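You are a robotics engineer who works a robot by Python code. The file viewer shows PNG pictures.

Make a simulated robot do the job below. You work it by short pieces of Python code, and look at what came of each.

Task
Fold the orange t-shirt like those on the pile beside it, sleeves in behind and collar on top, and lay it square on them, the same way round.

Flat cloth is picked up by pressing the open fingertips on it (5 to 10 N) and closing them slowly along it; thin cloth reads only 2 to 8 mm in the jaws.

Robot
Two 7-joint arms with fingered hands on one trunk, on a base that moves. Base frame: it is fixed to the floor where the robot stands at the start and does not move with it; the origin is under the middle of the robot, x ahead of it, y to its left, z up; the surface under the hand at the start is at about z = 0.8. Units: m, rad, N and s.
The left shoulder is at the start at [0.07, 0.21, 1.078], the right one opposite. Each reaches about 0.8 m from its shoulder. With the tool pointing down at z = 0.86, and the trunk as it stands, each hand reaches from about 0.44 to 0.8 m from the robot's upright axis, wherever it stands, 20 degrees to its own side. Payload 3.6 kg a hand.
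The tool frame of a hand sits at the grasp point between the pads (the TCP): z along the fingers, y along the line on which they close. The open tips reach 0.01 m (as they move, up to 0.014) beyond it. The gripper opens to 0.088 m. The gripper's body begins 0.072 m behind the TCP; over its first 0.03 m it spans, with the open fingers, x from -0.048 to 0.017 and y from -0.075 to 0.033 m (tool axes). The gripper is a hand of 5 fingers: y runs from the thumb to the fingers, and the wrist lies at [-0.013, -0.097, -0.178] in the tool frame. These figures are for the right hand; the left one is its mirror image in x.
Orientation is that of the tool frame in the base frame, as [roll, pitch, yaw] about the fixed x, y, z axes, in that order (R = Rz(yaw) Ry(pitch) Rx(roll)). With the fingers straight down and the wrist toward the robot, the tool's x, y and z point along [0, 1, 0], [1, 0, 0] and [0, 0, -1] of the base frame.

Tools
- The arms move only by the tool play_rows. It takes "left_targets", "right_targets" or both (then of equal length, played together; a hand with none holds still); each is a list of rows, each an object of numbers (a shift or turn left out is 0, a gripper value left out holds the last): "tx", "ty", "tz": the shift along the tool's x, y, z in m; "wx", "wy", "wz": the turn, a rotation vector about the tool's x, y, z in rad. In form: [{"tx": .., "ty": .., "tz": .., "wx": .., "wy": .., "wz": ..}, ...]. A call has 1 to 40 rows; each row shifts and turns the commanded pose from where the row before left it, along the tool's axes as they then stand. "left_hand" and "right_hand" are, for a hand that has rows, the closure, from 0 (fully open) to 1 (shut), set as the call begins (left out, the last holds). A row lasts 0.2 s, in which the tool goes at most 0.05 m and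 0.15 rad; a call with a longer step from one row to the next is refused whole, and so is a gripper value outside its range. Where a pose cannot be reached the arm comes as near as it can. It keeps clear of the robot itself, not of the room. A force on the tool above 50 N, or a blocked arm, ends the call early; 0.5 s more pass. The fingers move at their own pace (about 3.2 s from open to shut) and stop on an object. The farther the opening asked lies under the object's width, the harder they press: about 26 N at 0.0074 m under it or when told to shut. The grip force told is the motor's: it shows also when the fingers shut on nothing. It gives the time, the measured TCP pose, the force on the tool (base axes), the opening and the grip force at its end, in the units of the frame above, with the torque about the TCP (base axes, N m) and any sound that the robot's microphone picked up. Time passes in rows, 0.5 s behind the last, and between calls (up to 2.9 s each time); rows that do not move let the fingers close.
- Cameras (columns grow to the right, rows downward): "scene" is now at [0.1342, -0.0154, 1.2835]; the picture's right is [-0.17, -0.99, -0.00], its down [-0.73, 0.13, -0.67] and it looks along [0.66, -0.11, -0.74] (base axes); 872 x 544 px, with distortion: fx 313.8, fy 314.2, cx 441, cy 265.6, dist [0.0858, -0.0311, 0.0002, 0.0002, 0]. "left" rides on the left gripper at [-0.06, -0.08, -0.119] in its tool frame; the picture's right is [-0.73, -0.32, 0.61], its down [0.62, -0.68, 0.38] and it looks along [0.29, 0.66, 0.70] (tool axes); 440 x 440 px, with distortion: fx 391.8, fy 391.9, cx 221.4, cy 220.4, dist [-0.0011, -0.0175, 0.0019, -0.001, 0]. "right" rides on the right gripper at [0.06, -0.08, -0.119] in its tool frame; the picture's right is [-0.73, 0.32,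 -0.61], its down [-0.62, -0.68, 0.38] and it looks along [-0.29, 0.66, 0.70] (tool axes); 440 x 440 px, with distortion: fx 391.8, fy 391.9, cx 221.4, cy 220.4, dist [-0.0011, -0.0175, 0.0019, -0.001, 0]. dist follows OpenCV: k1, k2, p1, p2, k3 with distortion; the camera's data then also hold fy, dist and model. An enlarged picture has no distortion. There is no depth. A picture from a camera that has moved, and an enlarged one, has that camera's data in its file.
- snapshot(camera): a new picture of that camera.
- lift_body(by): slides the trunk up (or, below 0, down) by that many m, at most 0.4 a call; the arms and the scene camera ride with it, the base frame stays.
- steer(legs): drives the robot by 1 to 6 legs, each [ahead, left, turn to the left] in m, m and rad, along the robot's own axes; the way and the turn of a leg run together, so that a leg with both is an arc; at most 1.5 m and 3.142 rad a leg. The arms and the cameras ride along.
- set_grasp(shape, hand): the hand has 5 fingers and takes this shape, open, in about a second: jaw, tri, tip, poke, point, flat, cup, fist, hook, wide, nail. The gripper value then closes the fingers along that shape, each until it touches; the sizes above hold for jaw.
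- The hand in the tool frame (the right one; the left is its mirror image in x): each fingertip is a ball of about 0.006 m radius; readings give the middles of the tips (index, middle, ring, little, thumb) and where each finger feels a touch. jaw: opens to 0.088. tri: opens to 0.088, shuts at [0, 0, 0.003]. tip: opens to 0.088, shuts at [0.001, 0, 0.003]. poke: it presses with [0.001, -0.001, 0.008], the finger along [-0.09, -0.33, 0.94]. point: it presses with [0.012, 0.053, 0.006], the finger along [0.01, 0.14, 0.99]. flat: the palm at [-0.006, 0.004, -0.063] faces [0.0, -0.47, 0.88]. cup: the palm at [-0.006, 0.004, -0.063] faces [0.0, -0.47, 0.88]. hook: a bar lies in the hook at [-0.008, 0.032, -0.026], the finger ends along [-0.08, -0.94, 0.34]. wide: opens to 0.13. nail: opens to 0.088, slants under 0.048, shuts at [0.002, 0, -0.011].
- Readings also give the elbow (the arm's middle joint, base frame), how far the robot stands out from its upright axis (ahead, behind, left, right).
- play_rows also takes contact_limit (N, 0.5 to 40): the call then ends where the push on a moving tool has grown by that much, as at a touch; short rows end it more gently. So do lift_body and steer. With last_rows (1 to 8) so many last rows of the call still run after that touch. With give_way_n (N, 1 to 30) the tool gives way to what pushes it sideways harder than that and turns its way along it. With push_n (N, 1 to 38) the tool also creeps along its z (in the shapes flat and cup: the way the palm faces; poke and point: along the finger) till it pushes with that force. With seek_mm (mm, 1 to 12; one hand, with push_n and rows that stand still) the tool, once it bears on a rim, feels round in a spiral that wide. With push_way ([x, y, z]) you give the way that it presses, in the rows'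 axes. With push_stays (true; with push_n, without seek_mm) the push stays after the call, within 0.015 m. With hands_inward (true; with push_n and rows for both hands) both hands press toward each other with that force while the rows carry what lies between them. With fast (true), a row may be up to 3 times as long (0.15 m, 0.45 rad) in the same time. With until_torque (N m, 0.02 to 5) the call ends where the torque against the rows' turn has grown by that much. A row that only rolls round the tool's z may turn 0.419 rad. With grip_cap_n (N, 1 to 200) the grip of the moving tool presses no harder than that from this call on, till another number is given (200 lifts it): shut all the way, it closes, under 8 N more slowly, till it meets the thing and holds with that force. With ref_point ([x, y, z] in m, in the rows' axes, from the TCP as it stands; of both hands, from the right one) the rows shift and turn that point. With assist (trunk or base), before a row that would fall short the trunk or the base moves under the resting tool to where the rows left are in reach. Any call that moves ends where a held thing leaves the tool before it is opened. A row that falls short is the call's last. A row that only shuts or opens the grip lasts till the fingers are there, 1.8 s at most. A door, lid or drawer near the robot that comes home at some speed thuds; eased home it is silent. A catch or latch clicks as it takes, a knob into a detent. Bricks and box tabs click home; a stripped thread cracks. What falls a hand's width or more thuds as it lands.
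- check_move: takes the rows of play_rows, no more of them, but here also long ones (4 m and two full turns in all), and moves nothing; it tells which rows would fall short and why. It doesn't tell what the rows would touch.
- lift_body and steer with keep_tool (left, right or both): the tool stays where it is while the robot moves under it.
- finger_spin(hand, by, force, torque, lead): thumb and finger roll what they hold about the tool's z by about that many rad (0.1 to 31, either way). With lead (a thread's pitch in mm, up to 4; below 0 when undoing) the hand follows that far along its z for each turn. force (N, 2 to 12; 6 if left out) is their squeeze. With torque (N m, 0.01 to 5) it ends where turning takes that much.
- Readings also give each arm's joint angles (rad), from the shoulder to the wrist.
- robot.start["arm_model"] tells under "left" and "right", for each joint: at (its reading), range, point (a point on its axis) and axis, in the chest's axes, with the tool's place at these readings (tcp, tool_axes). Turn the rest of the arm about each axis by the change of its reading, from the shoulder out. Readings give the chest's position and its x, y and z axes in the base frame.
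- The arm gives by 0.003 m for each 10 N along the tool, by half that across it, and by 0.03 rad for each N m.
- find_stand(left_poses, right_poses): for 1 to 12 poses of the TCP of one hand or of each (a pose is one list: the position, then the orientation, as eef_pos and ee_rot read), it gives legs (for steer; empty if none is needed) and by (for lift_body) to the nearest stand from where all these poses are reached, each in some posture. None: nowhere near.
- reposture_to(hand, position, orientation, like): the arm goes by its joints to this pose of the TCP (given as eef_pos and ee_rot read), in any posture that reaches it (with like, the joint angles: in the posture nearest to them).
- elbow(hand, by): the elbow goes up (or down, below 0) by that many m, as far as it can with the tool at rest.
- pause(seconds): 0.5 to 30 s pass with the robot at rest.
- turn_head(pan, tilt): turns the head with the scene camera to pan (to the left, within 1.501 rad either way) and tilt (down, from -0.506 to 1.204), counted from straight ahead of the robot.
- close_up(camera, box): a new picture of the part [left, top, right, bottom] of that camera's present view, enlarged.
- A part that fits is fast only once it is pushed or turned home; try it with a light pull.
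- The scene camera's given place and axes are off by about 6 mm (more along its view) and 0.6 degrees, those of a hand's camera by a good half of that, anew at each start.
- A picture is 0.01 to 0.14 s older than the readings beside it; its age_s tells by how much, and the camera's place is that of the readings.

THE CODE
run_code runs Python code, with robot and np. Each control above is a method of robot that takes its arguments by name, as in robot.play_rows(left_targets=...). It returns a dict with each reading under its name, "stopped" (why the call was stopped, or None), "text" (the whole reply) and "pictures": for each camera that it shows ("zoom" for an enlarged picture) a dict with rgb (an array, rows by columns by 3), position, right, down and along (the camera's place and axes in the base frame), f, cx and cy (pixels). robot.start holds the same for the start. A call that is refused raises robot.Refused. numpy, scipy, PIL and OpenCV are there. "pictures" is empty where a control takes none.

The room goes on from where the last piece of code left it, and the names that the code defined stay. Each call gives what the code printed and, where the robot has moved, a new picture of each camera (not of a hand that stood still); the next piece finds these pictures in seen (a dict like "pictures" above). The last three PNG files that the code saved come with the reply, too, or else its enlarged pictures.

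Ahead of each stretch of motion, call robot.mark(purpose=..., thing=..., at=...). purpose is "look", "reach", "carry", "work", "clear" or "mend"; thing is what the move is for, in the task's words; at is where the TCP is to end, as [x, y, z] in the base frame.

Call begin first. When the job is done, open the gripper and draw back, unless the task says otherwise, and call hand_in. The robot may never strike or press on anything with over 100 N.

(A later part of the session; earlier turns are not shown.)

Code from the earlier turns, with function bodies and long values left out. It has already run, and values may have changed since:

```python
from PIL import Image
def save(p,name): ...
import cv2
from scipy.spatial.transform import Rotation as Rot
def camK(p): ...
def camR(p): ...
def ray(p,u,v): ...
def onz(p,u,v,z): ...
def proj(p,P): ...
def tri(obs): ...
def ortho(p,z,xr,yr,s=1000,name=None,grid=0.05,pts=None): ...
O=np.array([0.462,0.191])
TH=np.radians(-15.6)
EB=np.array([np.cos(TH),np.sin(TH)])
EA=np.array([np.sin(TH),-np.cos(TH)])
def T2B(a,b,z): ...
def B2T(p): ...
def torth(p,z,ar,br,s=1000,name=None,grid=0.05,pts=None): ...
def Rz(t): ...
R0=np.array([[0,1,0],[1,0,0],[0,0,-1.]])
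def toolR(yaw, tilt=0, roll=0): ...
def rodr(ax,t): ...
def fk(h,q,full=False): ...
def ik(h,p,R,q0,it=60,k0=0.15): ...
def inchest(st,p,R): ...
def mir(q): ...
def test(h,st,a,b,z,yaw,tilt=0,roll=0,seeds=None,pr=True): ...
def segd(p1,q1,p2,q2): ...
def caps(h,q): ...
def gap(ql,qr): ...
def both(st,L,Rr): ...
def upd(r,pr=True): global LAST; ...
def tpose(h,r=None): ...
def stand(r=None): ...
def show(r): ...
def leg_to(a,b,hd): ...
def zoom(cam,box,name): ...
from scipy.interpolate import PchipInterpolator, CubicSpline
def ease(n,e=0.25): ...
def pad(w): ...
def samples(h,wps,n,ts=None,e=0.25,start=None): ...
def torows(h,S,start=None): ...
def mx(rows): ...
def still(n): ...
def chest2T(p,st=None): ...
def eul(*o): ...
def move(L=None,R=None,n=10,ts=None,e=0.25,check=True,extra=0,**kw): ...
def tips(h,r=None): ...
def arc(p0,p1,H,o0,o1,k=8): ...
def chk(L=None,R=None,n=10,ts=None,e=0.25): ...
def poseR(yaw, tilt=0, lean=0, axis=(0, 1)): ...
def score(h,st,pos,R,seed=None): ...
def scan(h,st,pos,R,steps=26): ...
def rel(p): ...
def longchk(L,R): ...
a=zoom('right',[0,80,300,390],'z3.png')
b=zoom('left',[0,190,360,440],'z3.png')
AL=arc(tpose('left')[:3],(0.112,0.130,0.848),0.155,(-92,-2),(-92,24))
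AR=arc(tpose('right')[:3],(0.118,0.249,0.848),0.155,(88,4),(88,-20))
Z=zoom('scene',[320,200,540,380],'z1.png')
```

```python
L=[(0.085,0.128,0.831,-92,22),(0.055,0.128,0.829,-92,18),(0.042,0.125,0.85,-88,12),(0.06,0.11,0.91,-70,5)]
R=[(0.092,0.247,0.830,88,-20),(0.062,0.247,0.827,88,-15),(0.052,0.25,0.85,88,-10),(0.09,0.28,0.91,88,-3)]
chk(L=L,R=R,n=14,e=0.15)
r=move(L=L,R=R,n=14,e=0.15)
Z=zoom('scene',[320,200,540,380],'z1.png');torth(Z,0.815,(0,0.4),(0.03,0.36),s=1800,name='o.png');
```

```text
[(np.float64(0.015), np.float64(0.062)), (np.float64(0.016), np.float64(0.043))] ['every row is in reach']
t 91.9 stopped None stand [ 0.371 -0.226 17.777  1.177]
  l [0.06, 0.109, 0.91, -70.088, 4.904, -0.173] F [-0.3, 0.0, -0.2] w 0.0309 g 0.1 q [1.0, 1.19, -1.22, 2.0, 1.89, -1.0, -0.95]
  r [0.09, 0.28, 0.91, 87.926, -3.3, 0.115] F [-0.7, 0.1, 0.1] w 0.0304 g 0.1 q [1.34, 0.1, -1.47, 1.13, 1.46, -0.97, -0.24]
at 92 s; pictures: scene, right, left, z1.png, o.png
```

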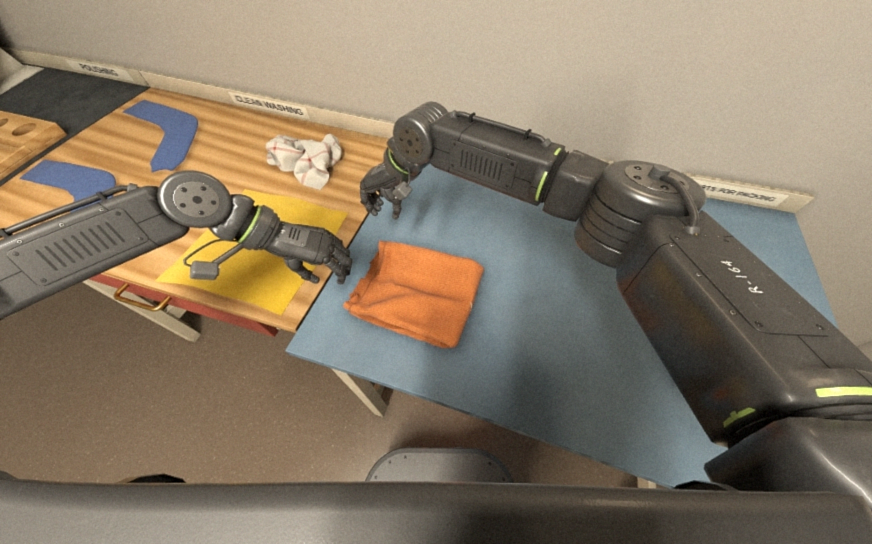

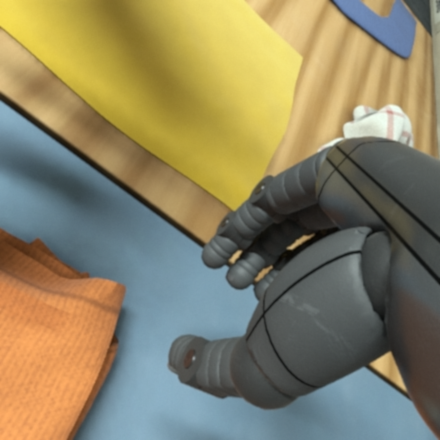

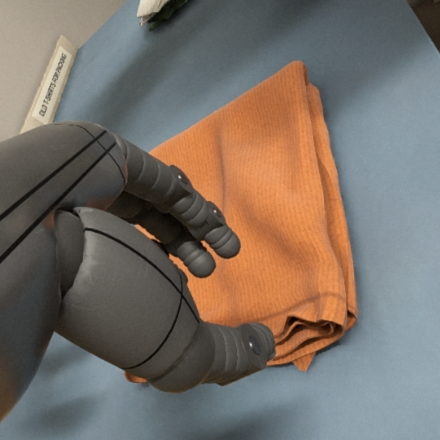

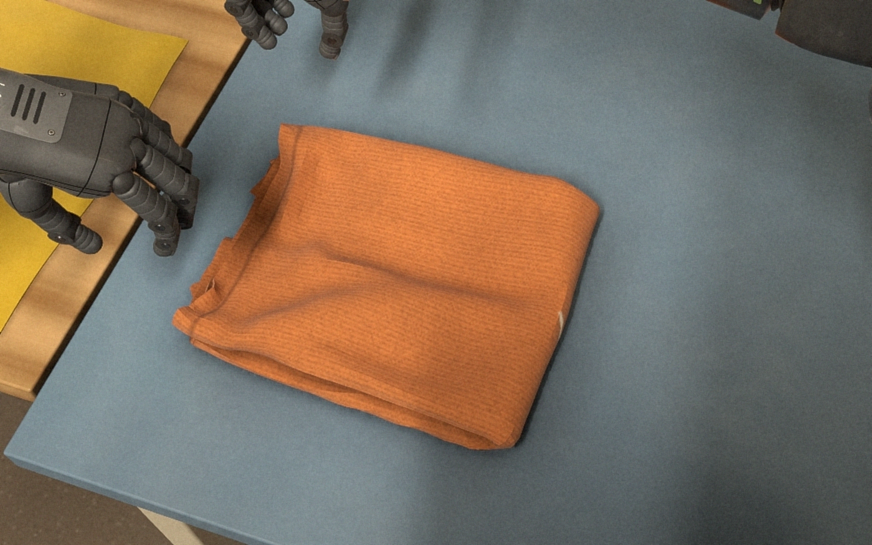

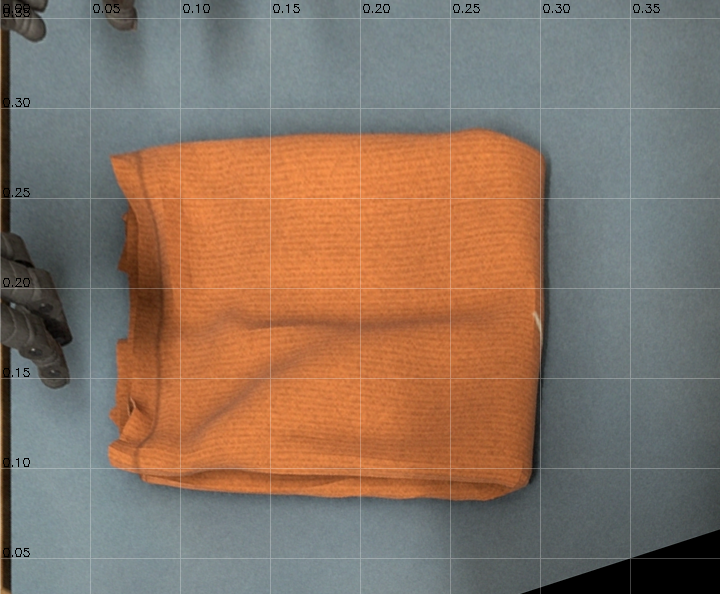

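```python
def pairpose(c,gam,lean,yL,yR,half=0.0685,tl=0,tr=0):
    # c: middle (a,b,z); gam: turn of the line from the start (deg); lean>0: tops lean to the wrists' side at the start
    g=np.radians(gam);d=np.array([-np.sin(g),np.cos(g)])  # from left hand to right hand
    out=[]
    for s,y,t in((-1,yL,tl),(1,yR,tr)):
        out.append((np.r_[np.array(c[:2])+s*half*d,c[2]],poseR(y,t,lean,axis=d)))
    return out
def ev(st,pp):
    ml,ql=scan('left',st,*pp[0]);mr,qr=scan('right',st,*pp[1]);return round(float(ml),2),round(float(mr),2),round(float(gap(ql,qr)),3)
for zt in (1.2,1.24,1.28):
    st=(0.48,-0.22,30,zt)
    print(zt,'pick',[(y,ev(st,pairpose((0.285,0.183,0.815),-2,0,y,118,tl=5,tr=5))) for y in (35,45,55,65)])
    print('   lift',[(z,ev(st,pairpose((a,0.175,z),g,l,47+g,118+g))) for a,z,g,l in ((0.27,0.9,-5,-10),(0.24,0.98,-15,-15),(0.21,1.05,-30,-10),(0.17,1.09,-60,0))])
for st in [(0.48,-0.22,-40,1.2),(0.48,-0.22,-40,1.24),(0.49,-0.21,-45,1.2),(0.49,-0.21,-45,1.24),(0.49,-0.21,-50,1.24)]:
    print(st)
    for yL,yR in ((-105,-40),(-115,-45),(-125,-55)):
        print('   ',yL,yR,[ev(st,pairpose((a,0.249,z),-180,-l,yL,yR)) for a,z,l in ((0.635,1.08,5),(0.74,0.96,10),(0.85,0.865,10),(0.89,0.865,0))])
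```

```text
1.2 pick [(35, (0.1, 0.73, 0.075)), (45, (0.08, 0.73, 0.078)), (55, (0.06, 0.73, 0.079)), (65, (0.07, 0.73, 0.06))]
   lift [(0.9, (0.23, 0.59, 0.076)), (0.98, (0.24, 0.5, 0.076)), (1.05, (0.3, 0.55, 0.076)), (1.09, (0.52, 0.5, 0.076))]
1.24 pick [(35, (0.2, 0.72, 0.075)), (45, (0.14, 0.72, 0.078)), (55, (0.1, 0.72, 0.079)), (65, (0.03, 0.72, 0.06))]
   lift [(0.9, (0.23, 0.59, 0.076)), (0.98, (0.27, 0.55, 0.076)), (1.05, (0.29, 0.6, 0.076)), (1.09, (0.49, 0.51, 0.076))]
1.28 pick [(35, (0.29, 0.72, 0.075)), (45, (0.21, 0.72, 0.078)), (55, (0.14, 0.72, 0.079)), (65, (0.05, 0.72, 0.06))]
   lift [(0.9, (0.21, 0.64, 0.076)), (0.98, (0.31, 0.56, 0.076)), (1.05, (0.3, 0.6, 0.076)), (1.09, (0.49, 0.52, 0.076))]
(0.48, -0.22, -40, 1.2)
    -105 -40 [(0.42, 0.29, 0.073), (0.52, 0.4, 0.073), (0.14, 0.51, 0.073), (-1.0, 0.44, 0.068)]
    -115 -45 [(0.34, 0.26, 0.077), (0.46, 0.41, 0.077), (-1.0, 0.45, 0.065), (-1.0, 0.4, 0.056)]
    -125 -55 [(0.28, 0.17, 0.077), (0.36, 0.34, 0.077), (-1.0, 0.41, 0.054), (-1.0, 0.33, 0.046)]
(0.48, -0.22, -40, 1.24)
    -105 -40 [(0.47, 0.27, 0.073), (0.56, 0.41, 0.073), (-1.0, 0.51, 0.067), (-1.0, 0.48, 0.055)]
    -115 -45 [(0.4, 0.23, 0.077), (0.48, 0.37, 0.077), (-1.0, 0.49, 0.057), (-1.0, 0.41, 0.046)]
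    -125 -55 [(0.31, 0.17, 0.077), (0.38, 0.34, 0.077), (-1.0, 0.42, 0.046), (-1.0, 0.35, 0.038)]
(0.49, -0.21, -45, 1.2)
    -105 -40 [(0.37, 0.21, 0.073), (0.55, 0.41, 0.073), (0.59, 0.52, 0.073), (0.5, 0.44, 0.073)]
    -115 -45 [(0.31, 0.19, 0.077), (0.47, 0.4, 0.077), (0.42, 0.46, 0.077), (0.3, 0.4, 0.077)]
    -125 -55 [(0.25, 0.13, 0.077), (0.39, 0.34, 0.077), (0.13, 0.42, 0.077), (-1.0, 0.33, 0.073)]
(0.49, -0.21, -45, 1.24)
    -105 -40 [(0.42, 0.19, 0.073), (0.58, 0.42, 0.073), (0.47, 0.51, 0.073), (0.35, 0.48, 0.073)]
    -115 -45 [(0.39, 0.18, 0.077), (0.53, 0.38, 0.077), (0.25, 0.49, 0.077), (-0.05, 0.41, 0.077)]
    -125 -55 [(0.3, 0.1, 0.077), (0.45, 0.31, 0.077), (-1.0, 0.42, 0.066), (-1.0, 0.35, 0.058)]
(0.49, -0.21, -50, 1.24)
    -105 -40 [(0.38, 0.14, 0.073), (0.58, 0.37, 0.073), (0.65, 0.53, 0.073), (0.56, 0.48, 0.073)]
    -115 -45 [(0.33, 0.1, 0.077), (0.54, 0.32, 0.077), (0.49, 0.51, 0.077), (0.38, 0.46, 0.077)]
    -125 -55 [(0.28, 0.05, 0.077), (0.46, 0.26, 0.077), (0.27, 0.42, 0.077), (0.05, 0.39, 0.077)]
at 92 s; pictures: none, as the robot has not moved
```

```python
def restand(pose,src,dst):
    # pose (table pos, base R) that holds at stand src -> the same chest-relative pose at stand dst
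    p,R=inchest(src,T2B(*pose[0]),pose[1]);Rc=Rz(TH+np.radians(dst[2]));return B2T(T2B(dst[0],dst[1],dst[3])+Rc@p),Rc@R
def asw(pose):
    e=Rot.from_matrix(R0.T@Rz(-TH)@pose[1]).as_euler('ZXY',degrees=True);return tuple(np.r_[pose[0],-e[0],-e[1],e[2]])
def vchk(seq):
    now=stand();L=[asw(restand(pp[0],st,now)) for st,pp in seq];R=[asw(restand(pp[1],st,now)) for st,pp in seq];longchk(L,R)
for zt in (1.235,1.26):
  for yL0 in (45,52):
    A=(0.49,-0.21,30,zt);Bs=(0.49,-0.21,-45,min(zt,1.235))
    seq=[(A,[(np.array([0.2,0.08,0.93]),poseR(-10)),(np.array([0.22,0.25,0.93]),poseR(110))]),(A,pairpose((0.285,0.183,0.86),-2,0,yL0,120,tl=5,tr=5)),(A,pairpose((0.285,0.183,0.815),-2,0,yL0,120,tl=5,tr=5))]
    seq+=[(A,pairpose((a,b,z),g,l,yL0+g*0.92,120+g*0.92)) for a,b,z,g,l in ((0.275,0.18,0.9,-4,-8),(0.25,0.175,0.98,-12,-12),(0.21,0.16,1.05,-30,-10),(0.15,0.12,1.09,-65,0))]
    seq+=[(Bs,pairpose((a,0.249,z),-179.5,-l,yL0-163,-43)) for a,z,l in ((0.63,1.09,5),(0.68,1.02,8),(0.74,0.96,10),(0.80,0.9,10),(0.85,0.865,10))]
    seq+=[(Bs,pairpose((0.895,0.249,0.865),-179.5,-5,-100,-35))]
    print(zt,yL0);vchk(seq)
print([np.round(asw(restand(p,Bs,A)),3) for p in seq[7][1]])
```

```text
1.235 45
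['every row is in reach']
1.235 52
['every row is in reach']
1.26 45
['every row is in reach']
1.26 52
['every row is in reach']
[array([ 1.7000e-02,  6.1000e-02,  1.1150e+00, -3.6075e+01, -4.6510e+00,
       -1.8370e+00]), array([ 1.4900e-01,  2.7000e-02,  1.1150e+00,  3.2109e+01, -3.4390e+00,
        3.6310e+00])]
at 92 s; pictures: scene
```

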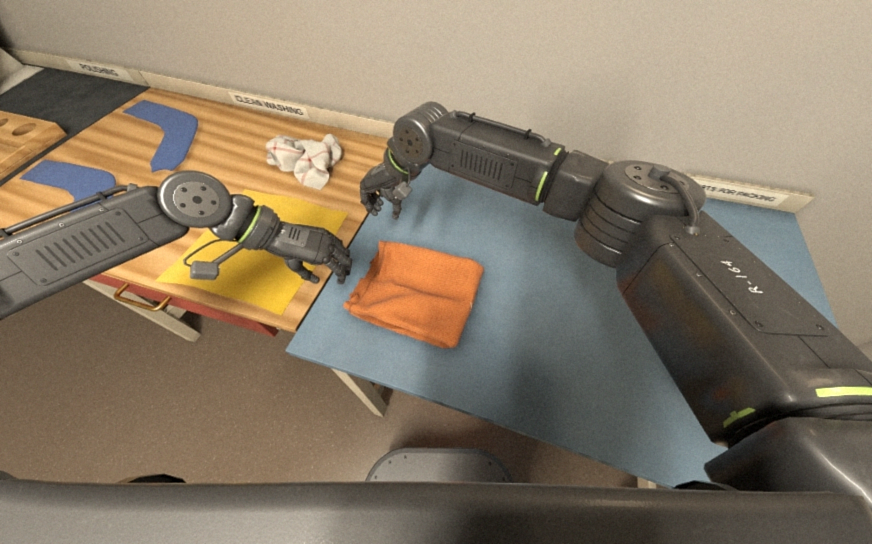

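```python
robot.mark(purpose='reach',thing='folded orange t-shirt, corners of the fold',at=T2B(0.288,0.25,0.86).tolist())
r=upd(robot.steer(legs=[leg_to(0.488,-0.21,30)]))
r=upd(robot.lift_body(by=0.06))
L=[(0.21,0.085,0.94,-10,3),(0.275,0.108,0.89,38,5),(0.284,0.113,0.862,50,5)]
R=[(0.21,0.245,0.94,110,2),(0.28,0.25,0.89,118,5),(0.288,0.25,0.862,120,5)]
chk(L=L,R=R,n=20,ts=[0,0.42,0.83,1])
```

```text
t 93.8 stopped None stand [ 0.487 -0.206 30.039  1.177]
  l [0.115, 0.054, 0.91, -57.989, 4.904, -0.288] F [0.0, -0.3, 0.2] w 0.0309 g 0.0 q [1.0, 1.19, -1.22, 1.99, 1.89, -1.0, -0.95]
  r [0.108, 0.227, 0.91, 100.015, -3.414, 0.115] F [-1.1, -0.1, 0.4] w 0.0304 g 0.0 q [1.34, 0.1, -1.47, 1.13, 1.46, -0.97, -0.24]
t 95.1 stopped None stand [ 0.487 -0.206 30.039  1.236]
  l [0.115, 0.054, 0.969, -57.999, 4.904, -0.173] F [-0.8, 0.0, 0.0] w 0.0309 g 0.1 q [1.0, 1.19, -1.22, 1.99, 1.89, -1.0, -0.95]
  r [0.108, 0.227, 0.969, 100.015, -3.3, 0.115] F [-1.1, 0.0, 0.3] w 0.0304 g 0.1 q [1.34, 0.1, -1.47, 1.13, 1.46, -0.96, -0.24]
[(np.float64(0.016), np.float64(0.141)), (np.float64(0.016), np.float64(0.03))] ['every row is in reach']
at 95 s; pictures: scene, right, left
```

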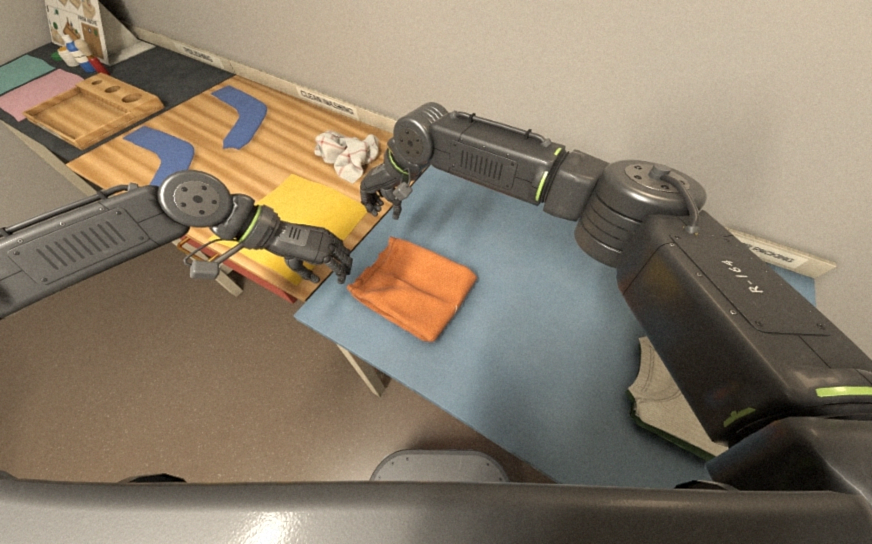

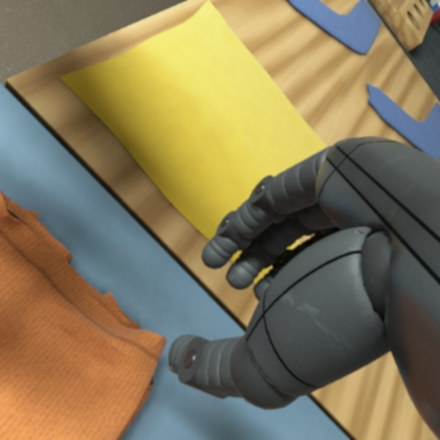

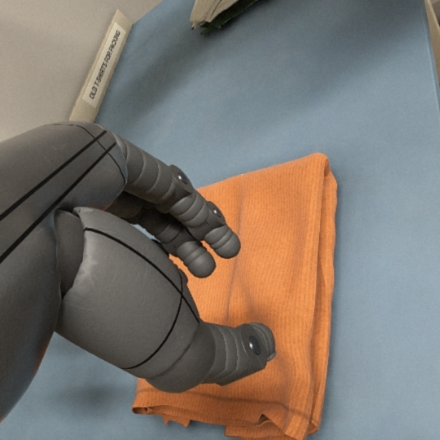

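```python
Z=zoom('scene',[330,220,500,355],'z1.png');o1=torth(Z,0.812,(0.03,0.36),(0.04,0.33),s=1800)
r=move(L=L,R=R,n=21,ts=[0,0.42,0.83,1],left_hand=0.48,right_hand=0.48)
pc=r['pictures'];print(pc.keys())
if 'left' not in pc: pc={c:robot.snapshot(camera=c)['pictures'][c] for c in('left','right')}
a=torth(pc['left'],0.812,(0.18,0.36),(0.04,0.33),s=1800,pts=tips('left'),grid=0.025);b=torth(pc['right'],0.812,(0.18,0.36),(0.04,0.33),s=1800,pts=tips('right'),grid=0.025)
Image.fromarray(np.hstack([o1,a,b])).save('o.png')
```

```text
t 100.5 stopped None stand [ 0.487 -0.206 30.039  1.236]
  l [0.284, 0.113, 0.862, 49.989, 4.904, 0.0] F [-0.1, 0.1, 0.1] w 0.0451 g 0.0 q [1.7, -0.14, -2.43, 2.05, 0.88, -1.42, 2.81]
  r [0.288, 0.25, 0.863, 119.765, 5.191, 0.23] F [-0.2, -0.5, 0.4] w 0.0447 g 0.2 q [1.01, 0.62, -1.38, 1.47, 1.74, -0.89, -0.99]
dict_keys([])
at 100 s; pictures: scene, right, left, z1.png, o.png
```

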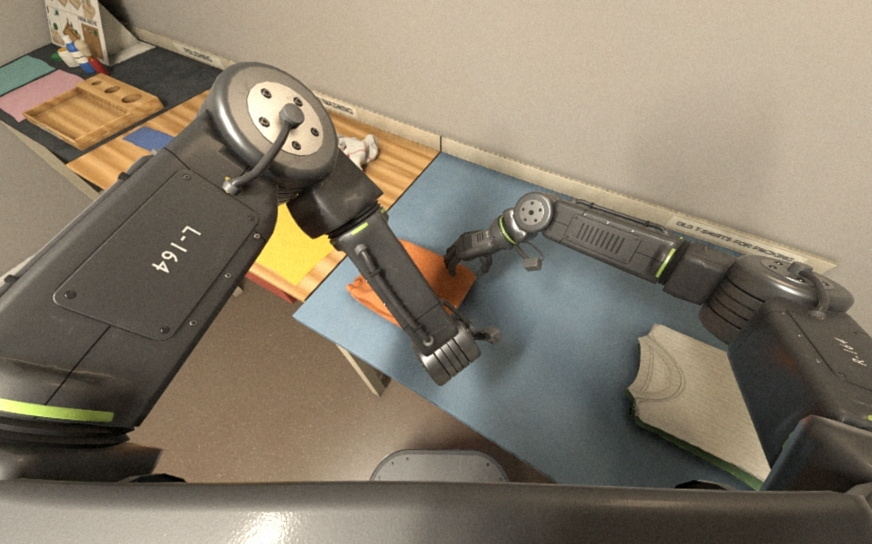

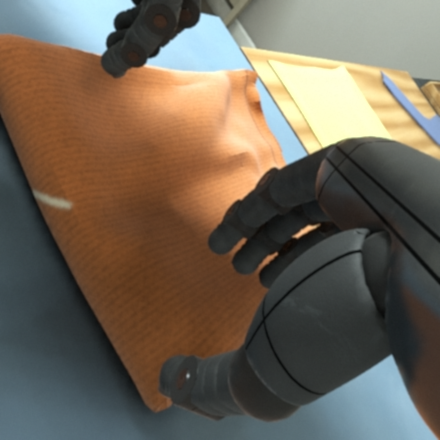

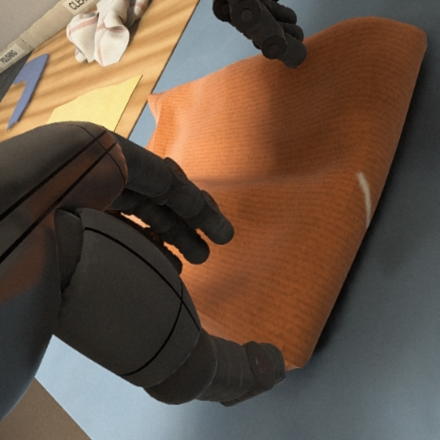

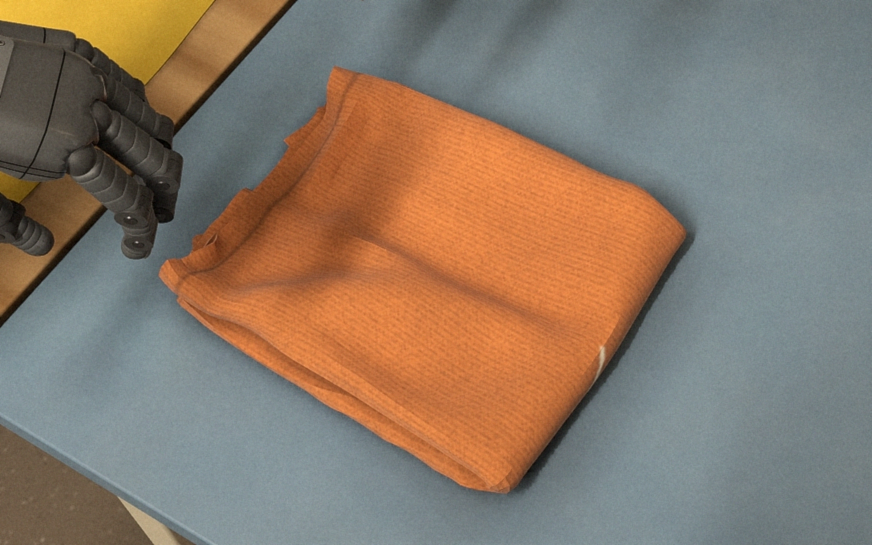

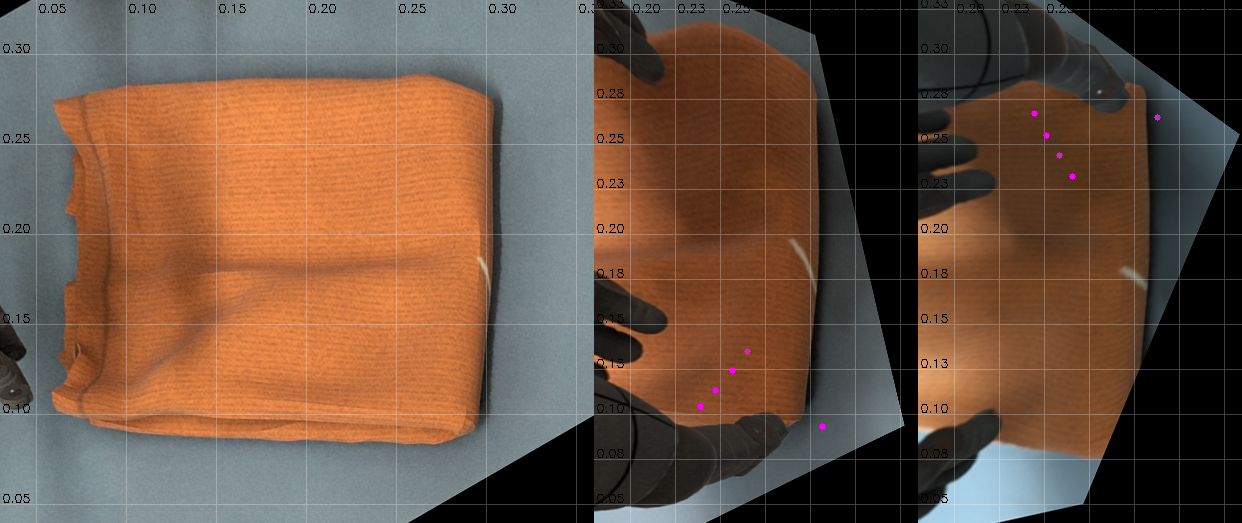

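```python
robot.mark(purpose='reach',thing='folded orange t-shirt, corners of the fold',at=T2B(0.292,0.25,0.813).tolist())
chk(L=[(0.287,0.118,0.81,48,5)],R=[(0.293,0.25,0.81,119,5)],n=6)
r=move(L=[(0.287,0.118,0.838,48,5),(0.287,0.118,0.818,48,5)],R=[(0.293,0.25,0.838,119,5),(0.293,0.25,0.818,119,5)],n=7,e=0.3)
r=upd(robot.play_rows(left_targets=still(7),right_targets=still(7),push_n=7))
```

```text
[(np.float64(0.011), np.float64(0.007)), (np.float64(0.011), np.float64(0.003))] ['every row is in reach']
t 102.2 stopped None stand [ 0.487 -0.206 30.039  1.238]
  l [0.287, 0.118, 0.818, 48.074, 4.904, 0.288] F [-0.2, 0.1, 1.0] w 0.0451 g 0.2 q [1.56, -0.15, -2.49, 1.92, 0.77, -1.4, 2.77]
  r [0.293, 0.25, 0.818, 119.295, 4.904, -0.288] F [-0.2, 0.1, 1.8] w 0.0447 g 0.1 q [0.93, 0.58, -1.38, 1.37, 1.73, -0.84, -1.09]
t 104.0 stopped None stand [ 0.487 -0.206 30.039  1.238]
  l [0.287, 0.118, 0.814, 48.13, 5.191, 0.288] F [-0.3, 0.6, 5.3] w 0.0453 g 0.0 q [1.55, -0.15, -2.49, 1.91, 0.76, -1.41, 2.77]
  r [0.293, 0.25, 0.815, 119.296, 5.076, -0.288] F [0.0, -1.4, 6.4] w 0.0454 g 0.1 q [0.92, 0.57, -1.37, 1.35, 1.73, -0.83, -1.1]
at 104 s; pictures: scene, right, left
```

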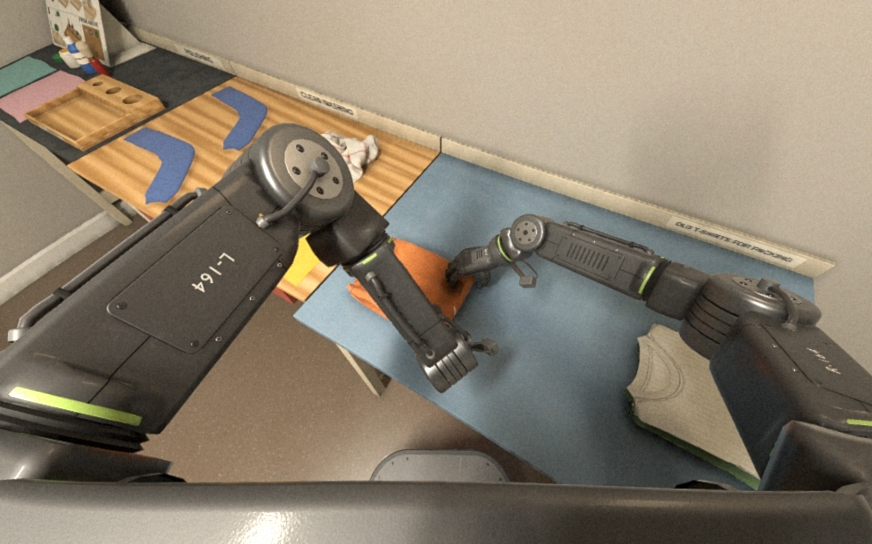

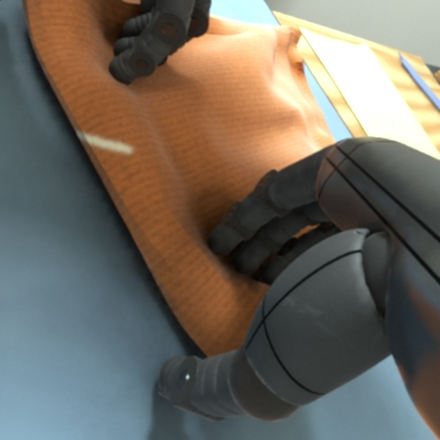

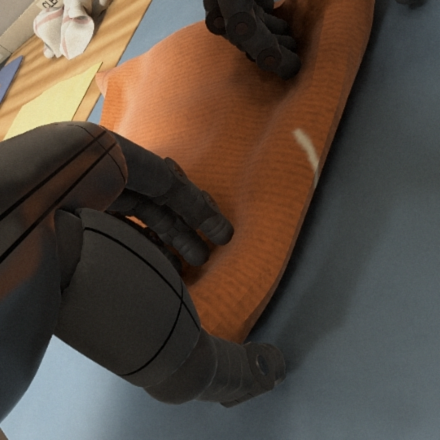

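```python
r=upd(robot.play_rows(left_targets=still(10),right_targets=still(10),push_n=7,left_hand=1.0,right_hand=1.0))
Z=zoom('scene',[330,220,520,375],'z1.png')
print(r['left_fingertips'],r['right_fingertips'])
```

```text
t 109.3 stopped None stand [ 0.487 -0.206 30.039  1.238]
  l [0.285, 0.118, 0.815, 48.088, 5.305, 0.115] F [1.5, 1.4, 6.8] w 0.0058 g 26.2 q [1.55, -0.15, -2.49, 1.91, 0.76, -1.41, 2.77]
  r [0.292, 0.249, 0.817, 119.405, 5.019, -0.23] F [-3.0, 0.4, 7.9] w 0.0002 g 26.2 q [0.92, 0.57, -1.37, 1.36, 1.73, -0.84, -1.1]
[[-0.01, 0.0145, 0.004], [0.0095, 0.017, 0.0033], [0.0236, 0.0093, 0.0004], [0.0363, 0.0106, -0.0097], [-0.0036, 0.0017, 0.0004]] [[0.0054, 0.0097, 0.0052], [-0.0089, 0.0101, 0.002], [-0.0227, 0.0051, -0.0006], [-0.036, 0.0035, -0.0101], [0.0012, -0.0053, 0.0031]]
at 110 s; pictures: scene, right, left, z1.png
```

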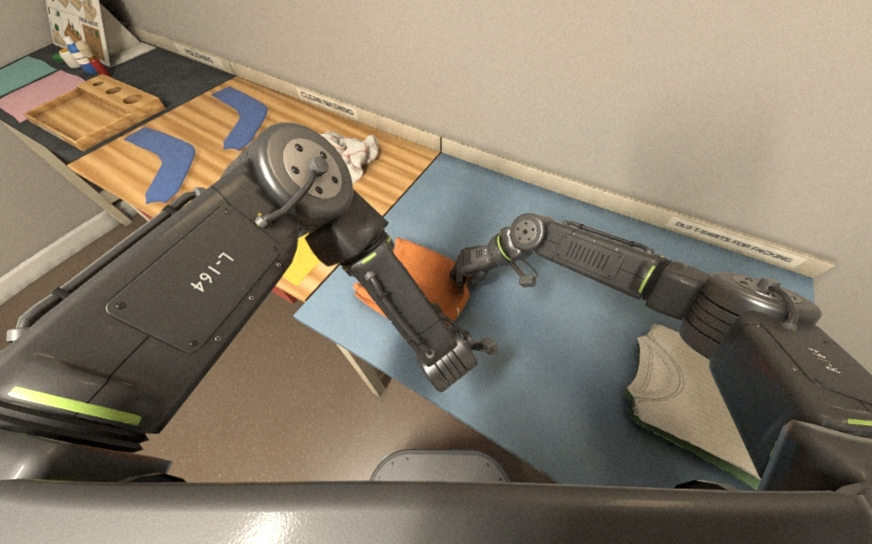

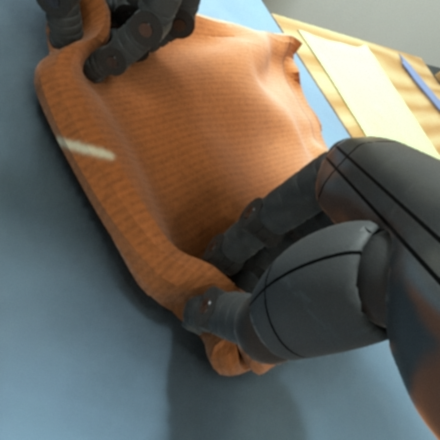

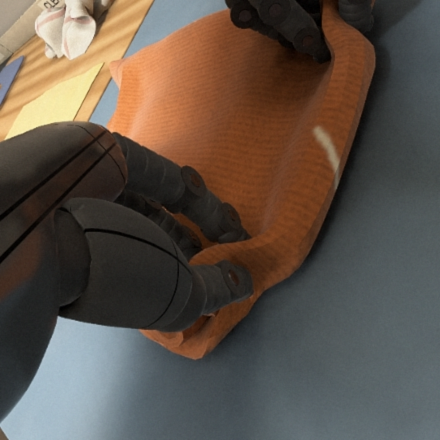

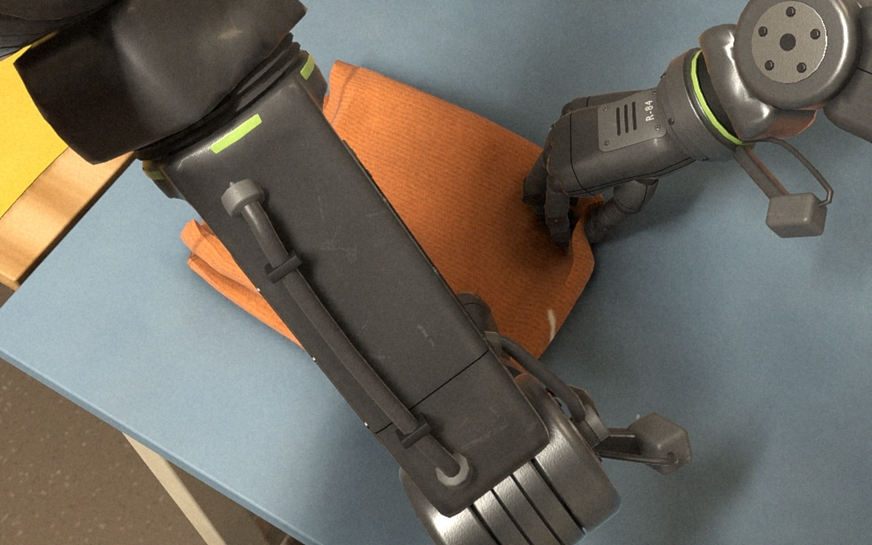

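```python
pl,pr=tpose('left'),tpose('right');c0=(pl[:3]+pr[:3])/2;d0=pr[:2]-pl[:2];HALF=np.linalg.norm(d0)/2;g0=np.degrees(np.arctan2(-d0[0],d0[1]));print(c0,HALF,g0)
def pairrows(keys,n,ts=None,e=0.2,tf=None):
    K=np.array(keys,float)
    if ts is None:
        d=np.linalg.norm(np.diff(K[:,:3],axis=0),axis=1)+0.0018*np.abs(np.diff(K[:,3]))+1e-6;ts=np.r_[0,np.cumsum(d)]/d.sum()
    f=PchipInterpolator(ts,K,axis=0);L=[];R=[]
    for k in f(ease(n,e)):
        pp=pairpose(k[:3],k[3],k[4],k[5],k[6],half=HALF,tl=k[7],tr=k[7])
        if tf: pp=[tf(p) for p in pp]
        L.append(asw(pp[0]));R.append(asw(pp[1]))
    return dict(left_targets=torows('left',L),right_targets=torows('right',R))
def play(a,extra=0,dry=False,**kw):
    t=robot.check_move(**a)['text'];print([mx(v) for v in a.values()],[l for l in t.split('\n') if 'fingertips' not in l])
    if dry: return
    if 'fall short' in t: raise RuntimeError('falls short')
    return upd(robot.play_rows(**{k:v+still(extra) for k,v in a.items()},**kw))
K1=[(c0[0],c0[1],c0[2],g0,0,pl[3],pr[3],5),(0.280,0.182,0.88,g0-2,-6,45,117,4),(0.255,0.175,0.97,-13,-10,39,110,2),(0.215,0.16,1.045,-30,-8,23,94,0),(0.19,0.145,1.075,-45,-4,9,80,0)]
robot.mark(purpose='carry',thing='folded orange t-shirt onto the pile',at=T2B(0.85,0.183,0.865).tolist())
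r=play(pairrows(K1,22),extra=1)
```

```text
[0.28844086 0.18326861 0.8162    ] 0.06553825218908418 -2.9040631193307664
[(np.float64(0.018), np.float64(0.067)), (np.float64(0.018), np.float64(0.067))] ['every row is in reach']
t 115.2 stopped None stand [ 0.487 -0.206 30.039  1.238]
  l [0.144, 0.1, 1.071, 8.702, -3.526, -2.411] F [0.4, -0.5, -0.2] w 0.0056 g 25.6 q [2.17, 0.96, -2.18, 2.32, 1.23, -0.91, 1.13]
  r [0.236, 0.192, 1.072, 79.901, -3.183, 2.123] F [-0.8, 0.1, 0.2] w 0.0 g 25.9 q [1.48, 0.53, -1.42, 1.94, 1.26, -1.18, 0.57]
at 115 s; pictures: scene, right, left
```

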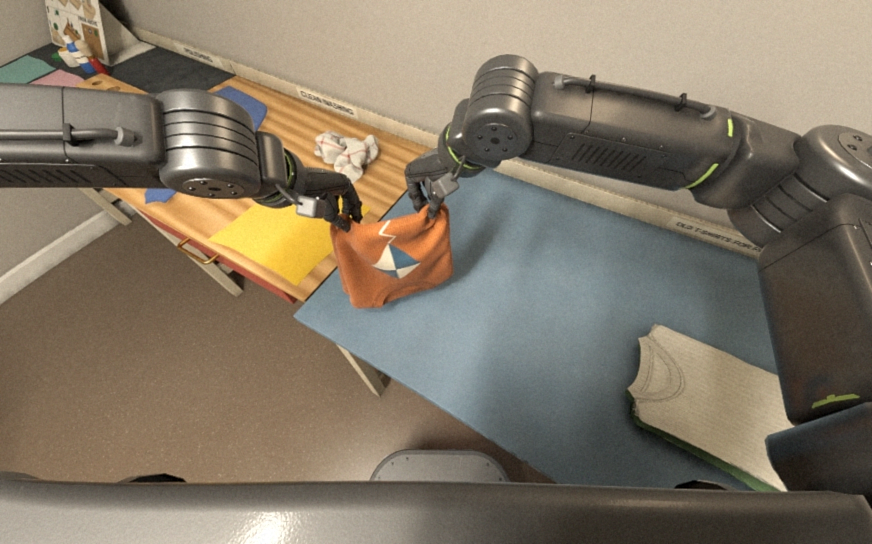

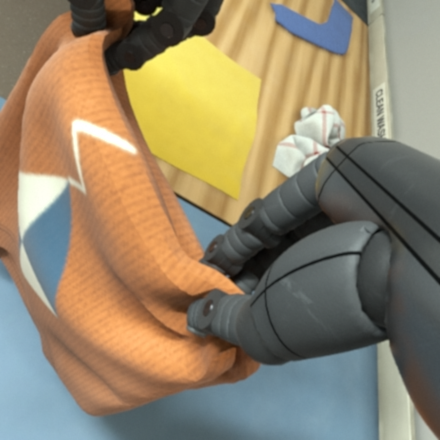

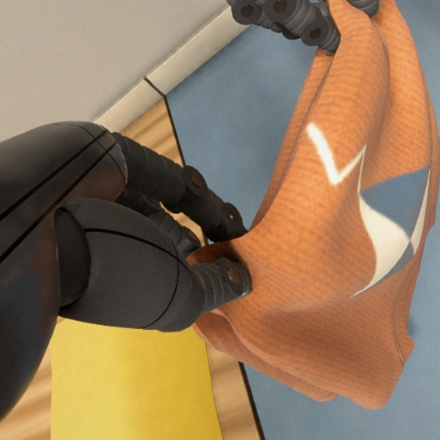

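```python
ZH=zoom('scene',[300,175,490,325],'z1.png')
# view square onto the hanging plane
pl,pr=tpose('left'),tpose('right');c=(pl[:3]+pr[:3])/2;d=(pr[:3]-pl[:3]);d/=np.linalg.norm(d)
def vorth(p,c,d,name,off=0.0):
    nrm=np.array([d[1],-d[0],0]);U,Zs=np.meshgrid(np.arange(-0.16,0.16,1/2000),np.arange(0.05,-0.30,-1/2000))
    Q=c+off*nrm+U.ravel()[:,None]*d+Zs.ravel()[:,None]*np.array([0,0,1.]);XY=O+Q[:,:1]*EA+Q[:,1:2]*EB
    uv=np.nan_to_num(proj(p,np.c_[XY,Q[:,2]]),nan=-10).astype(np.float32)
    im=np.ascontiguousarray(cv2.remap(np.asarray(p['rgb']).astype(np.uint8),uv[:,0].reshape(U.shape),uv[:,1].reshape(U.shape),cv2.INTER_CUBIC))
    for k in range(-3,4): cv2.line(im,(320+k*100,0),(320+k*100,700),(230,230,230),1)
    for k in range(7): cv2.line(im,(0,100+k*100),(640,100+k*100),(230,230,230),1)
    Image.fromarray(im).save(name)
vorth(ZH,c,d,'o.png')
```

```text
at 115 s; pictures: z1.png, o.png
```

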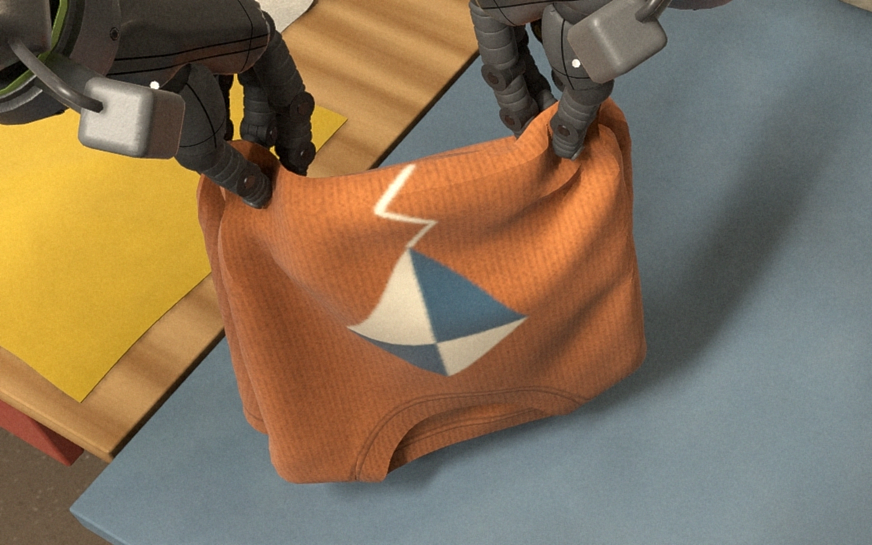

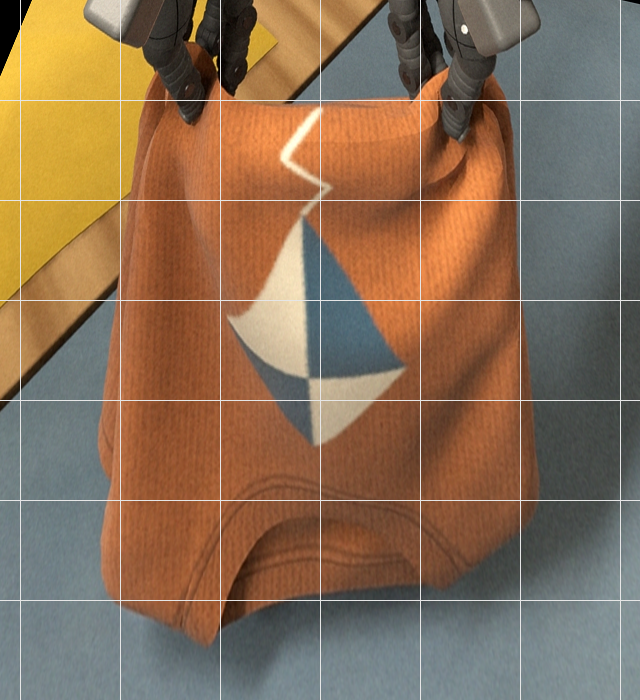

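```python
A=stand();HD=-44;Bs=(A[0],A[1],HD,A[3]);dth=A[2]-HD
ctop=restand((np.array([0.605,0.249,1.108]),np.eye(3)),Bs,A)[0];print(ctop)
pl,pr=tpose('left'),tpose('right');c0=(pl[:3]+pr[:3])/2
GE=-179.0
K2=[(c0[0],c0[1],c0[2],-45,-4,9,80,0),((c0[0]+ctop[0])/2-0.008,(c0[1]+ctop[1])/2+0.008,1.10,-75,-4,-16,54,0),(ctop[0],ctop[1],1.108,GE+dth,-6,-116+dth,-44+dth,0)]
HALF=0.068
a1=pairrows(K2,4,e=0)
K3=[(0.605,0.249,1.108,GE,-6,-116,-44,0),(0.61,0.249,1.068,GE,-6,-116,-44,0),(0.625,0.249,1.048,GE,-6,-116,-44,0),(0.68,0.249,1.02,GE,-8,-116,-44,0),(0.765,0.249,0.955,GE,-10,-116,-44,0),(0.82,0.249,0.90,GE,-12,-116,-44,0),(0.858,0.249,0.868,GE,-12,-115,-44,0)]
seq=[(A,pairpose(k[:3],*k[3:7],half=HALF)) for k in K2[1:]]+[(Bs,pairpose(k[:3],*k[3:7],half=HALF)) for k in K3[1:]]+[(Bs,pairpose((0.90,0.249,0.866),GE,-8,-100,-38,half=HALF))]
vchk(seq)
```

```text
[0.08178902 0.03223369 1.108     ]
['every row is in reach']
at 115 s; pictures: scene
```

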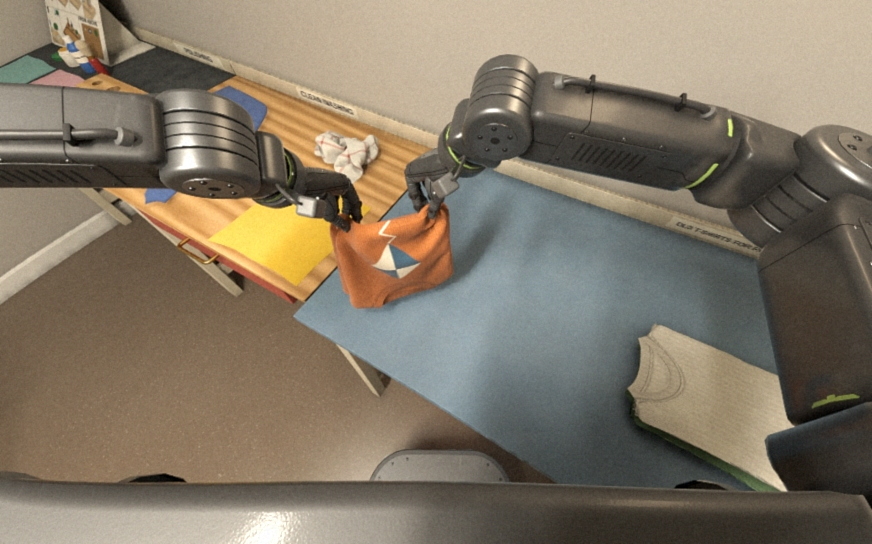

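```python
r=play(pairrows(K2,14,e=0.25))
r=upd(robot.steer(legs=[[0.0,0.0,float(np.radians(-dth))]]))
r=upd(robot.pause(seconds=0.8))
```

```text
[(np.float64(0.016), np.float64(0.084)), (np.float64(0.021), np.float64(0.081))] ['every row is in reach']
t 118.7 stopped None stand [ 0.487 -0.206 30.039  1.237]
  l [0.016, 0.049, 1.107, -41.994, -5.127, -2.819] F [-0.6, -1.6, -0.2] w 0.0056 g 26.4 q [2.09, 1.22, -2.02, 1.82, 2.15, -1.18, -0.76]
  r [0.147, 0.015, 1.108, 30.177, -4.378, 3.908] F [1.4, 1.1, 0.5] w 0.0 g 25.8 q [2.1, -0.21, -1.74, 1.77, 1.47, -1.36, 2.03]
t 123.2 stopped None stand [  0.491  -0.21  -44.045   1.237]
  l [0.607, 0.315, 1.107, -116.194, -5.184, -2.819] F [-2.0, 0.8, 0.3] w 0.0047 g 25.5 q [2.09, 1.22, -2.02, 1.82, 2.15, -1.18, -0.76]
  r [0.609, 0.179, 1.108, -44.021, -4.378, 3.908] F [1.5, -0.9, 0.3] w 0.0 g 26.0 q [2.1, -0.21, -1.74, 1.77, 1.47, -1.36, 2.03]
t 124.2 stopped None stand [  0.491  -0.21  -44.045   1.237]
  l [0.607, 0.315, 1.107, -116.194, -5.184, -2.819] F [-1.8, 0.6, 0.1] w 0.0047 g 25.6 q [2.09, 1.22, -2.02, 1.82, 2.15, -1.18, -0.76]
  r [0.609, 0.179, 1.108, -44.021, -4.378, 3.908] F [1.3, -1.0, 0.5] w 0.0 g 25.7 q [2.1, -0.21, -1.74, 1.77, 1.47, -1.36, 2.03]
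at 124 s; pictures: scene, right, left
```

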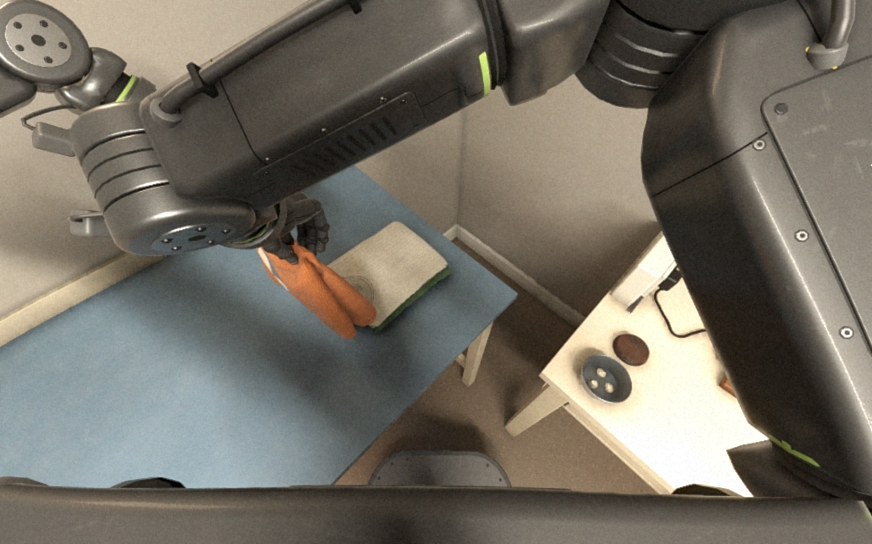

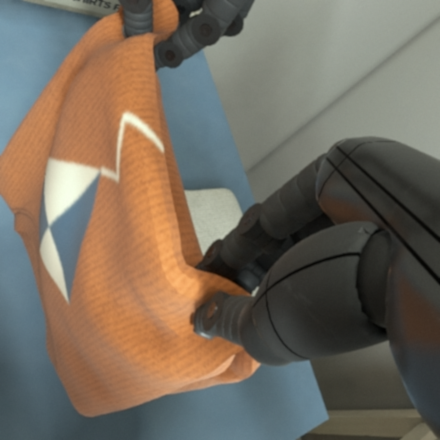

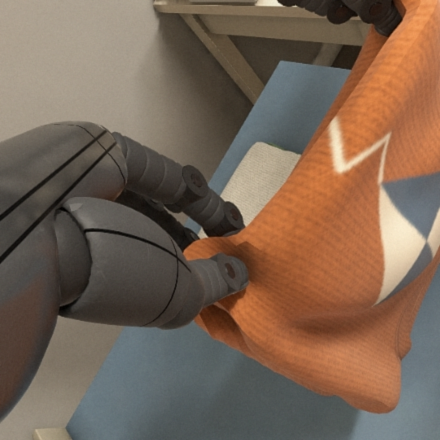

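```python
ZA=zoom('scene',[245,205,465,350],'z1.png');torth(ZA,0.832,(0.55,0.95),(0.08,0.42),s=1500,name='o.png');
print(B2T(ZA['position']))
```

```text
[ 0.57420035 -0.11471183  1.4307    ]
at 125 s; pictures: z1.png, o.png
```

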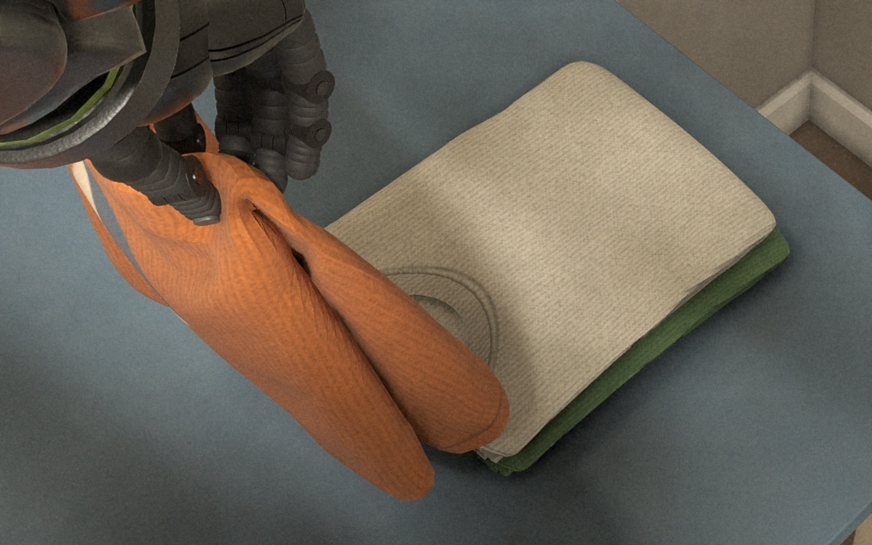

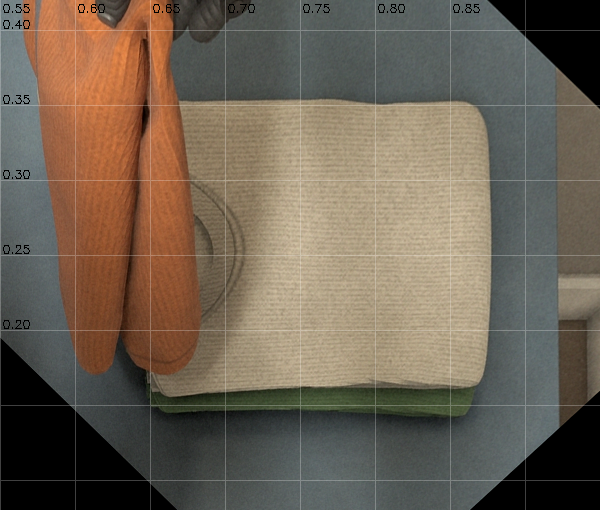

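```python
pl,pr=tpose('left'),tpose('right');c0=(pl[:3]+pr[:3])/2;BC=0.252
K=[(c0[0],c0[1],c0[2],GE,-6,-116,-44,0),(0.588,BC,1.075,GE,-9,-116,-43,0),(0.583,BC,1.045,GE,-11,-116,-42,0)]
r=play(pairrows(K,8,e=0.35),extra=2)
ZA=zoom('scene',[245,205,465,350],'z1.png');torth(ZA,0.832,(0.55,0.95),(0.08,0.42),s=1500,name='o.png');
```

```text
[(np.float64(0.012), np.float64(0.016)), (np.float64(0.012), np.float64(0.017))] ['every row is in reach']
t 127.0 stopped None stand [  0.491  -0.21  -44.045   1.237]
  l [0.582, 0.319, 1.045, -116.199, -9.797, -4.884] F [-1.2, 0.0, 0.1] w 0.0047 g 25.6 q [2.0, 1.25, -2.08, 1.84, 2.06, -1.14, -0.79]
  r [0.584, 0.185, 1.045, -41.624, -7.295, 8.087] F [0.8, -0.8, 1.3] w 0.0 g 25.8 q [1.86, -0.24, -1.77, 1.77, 1.26, -1.36, 2.1]
at 127 s; pictures: scene, right, left, z1.png, o.png
```

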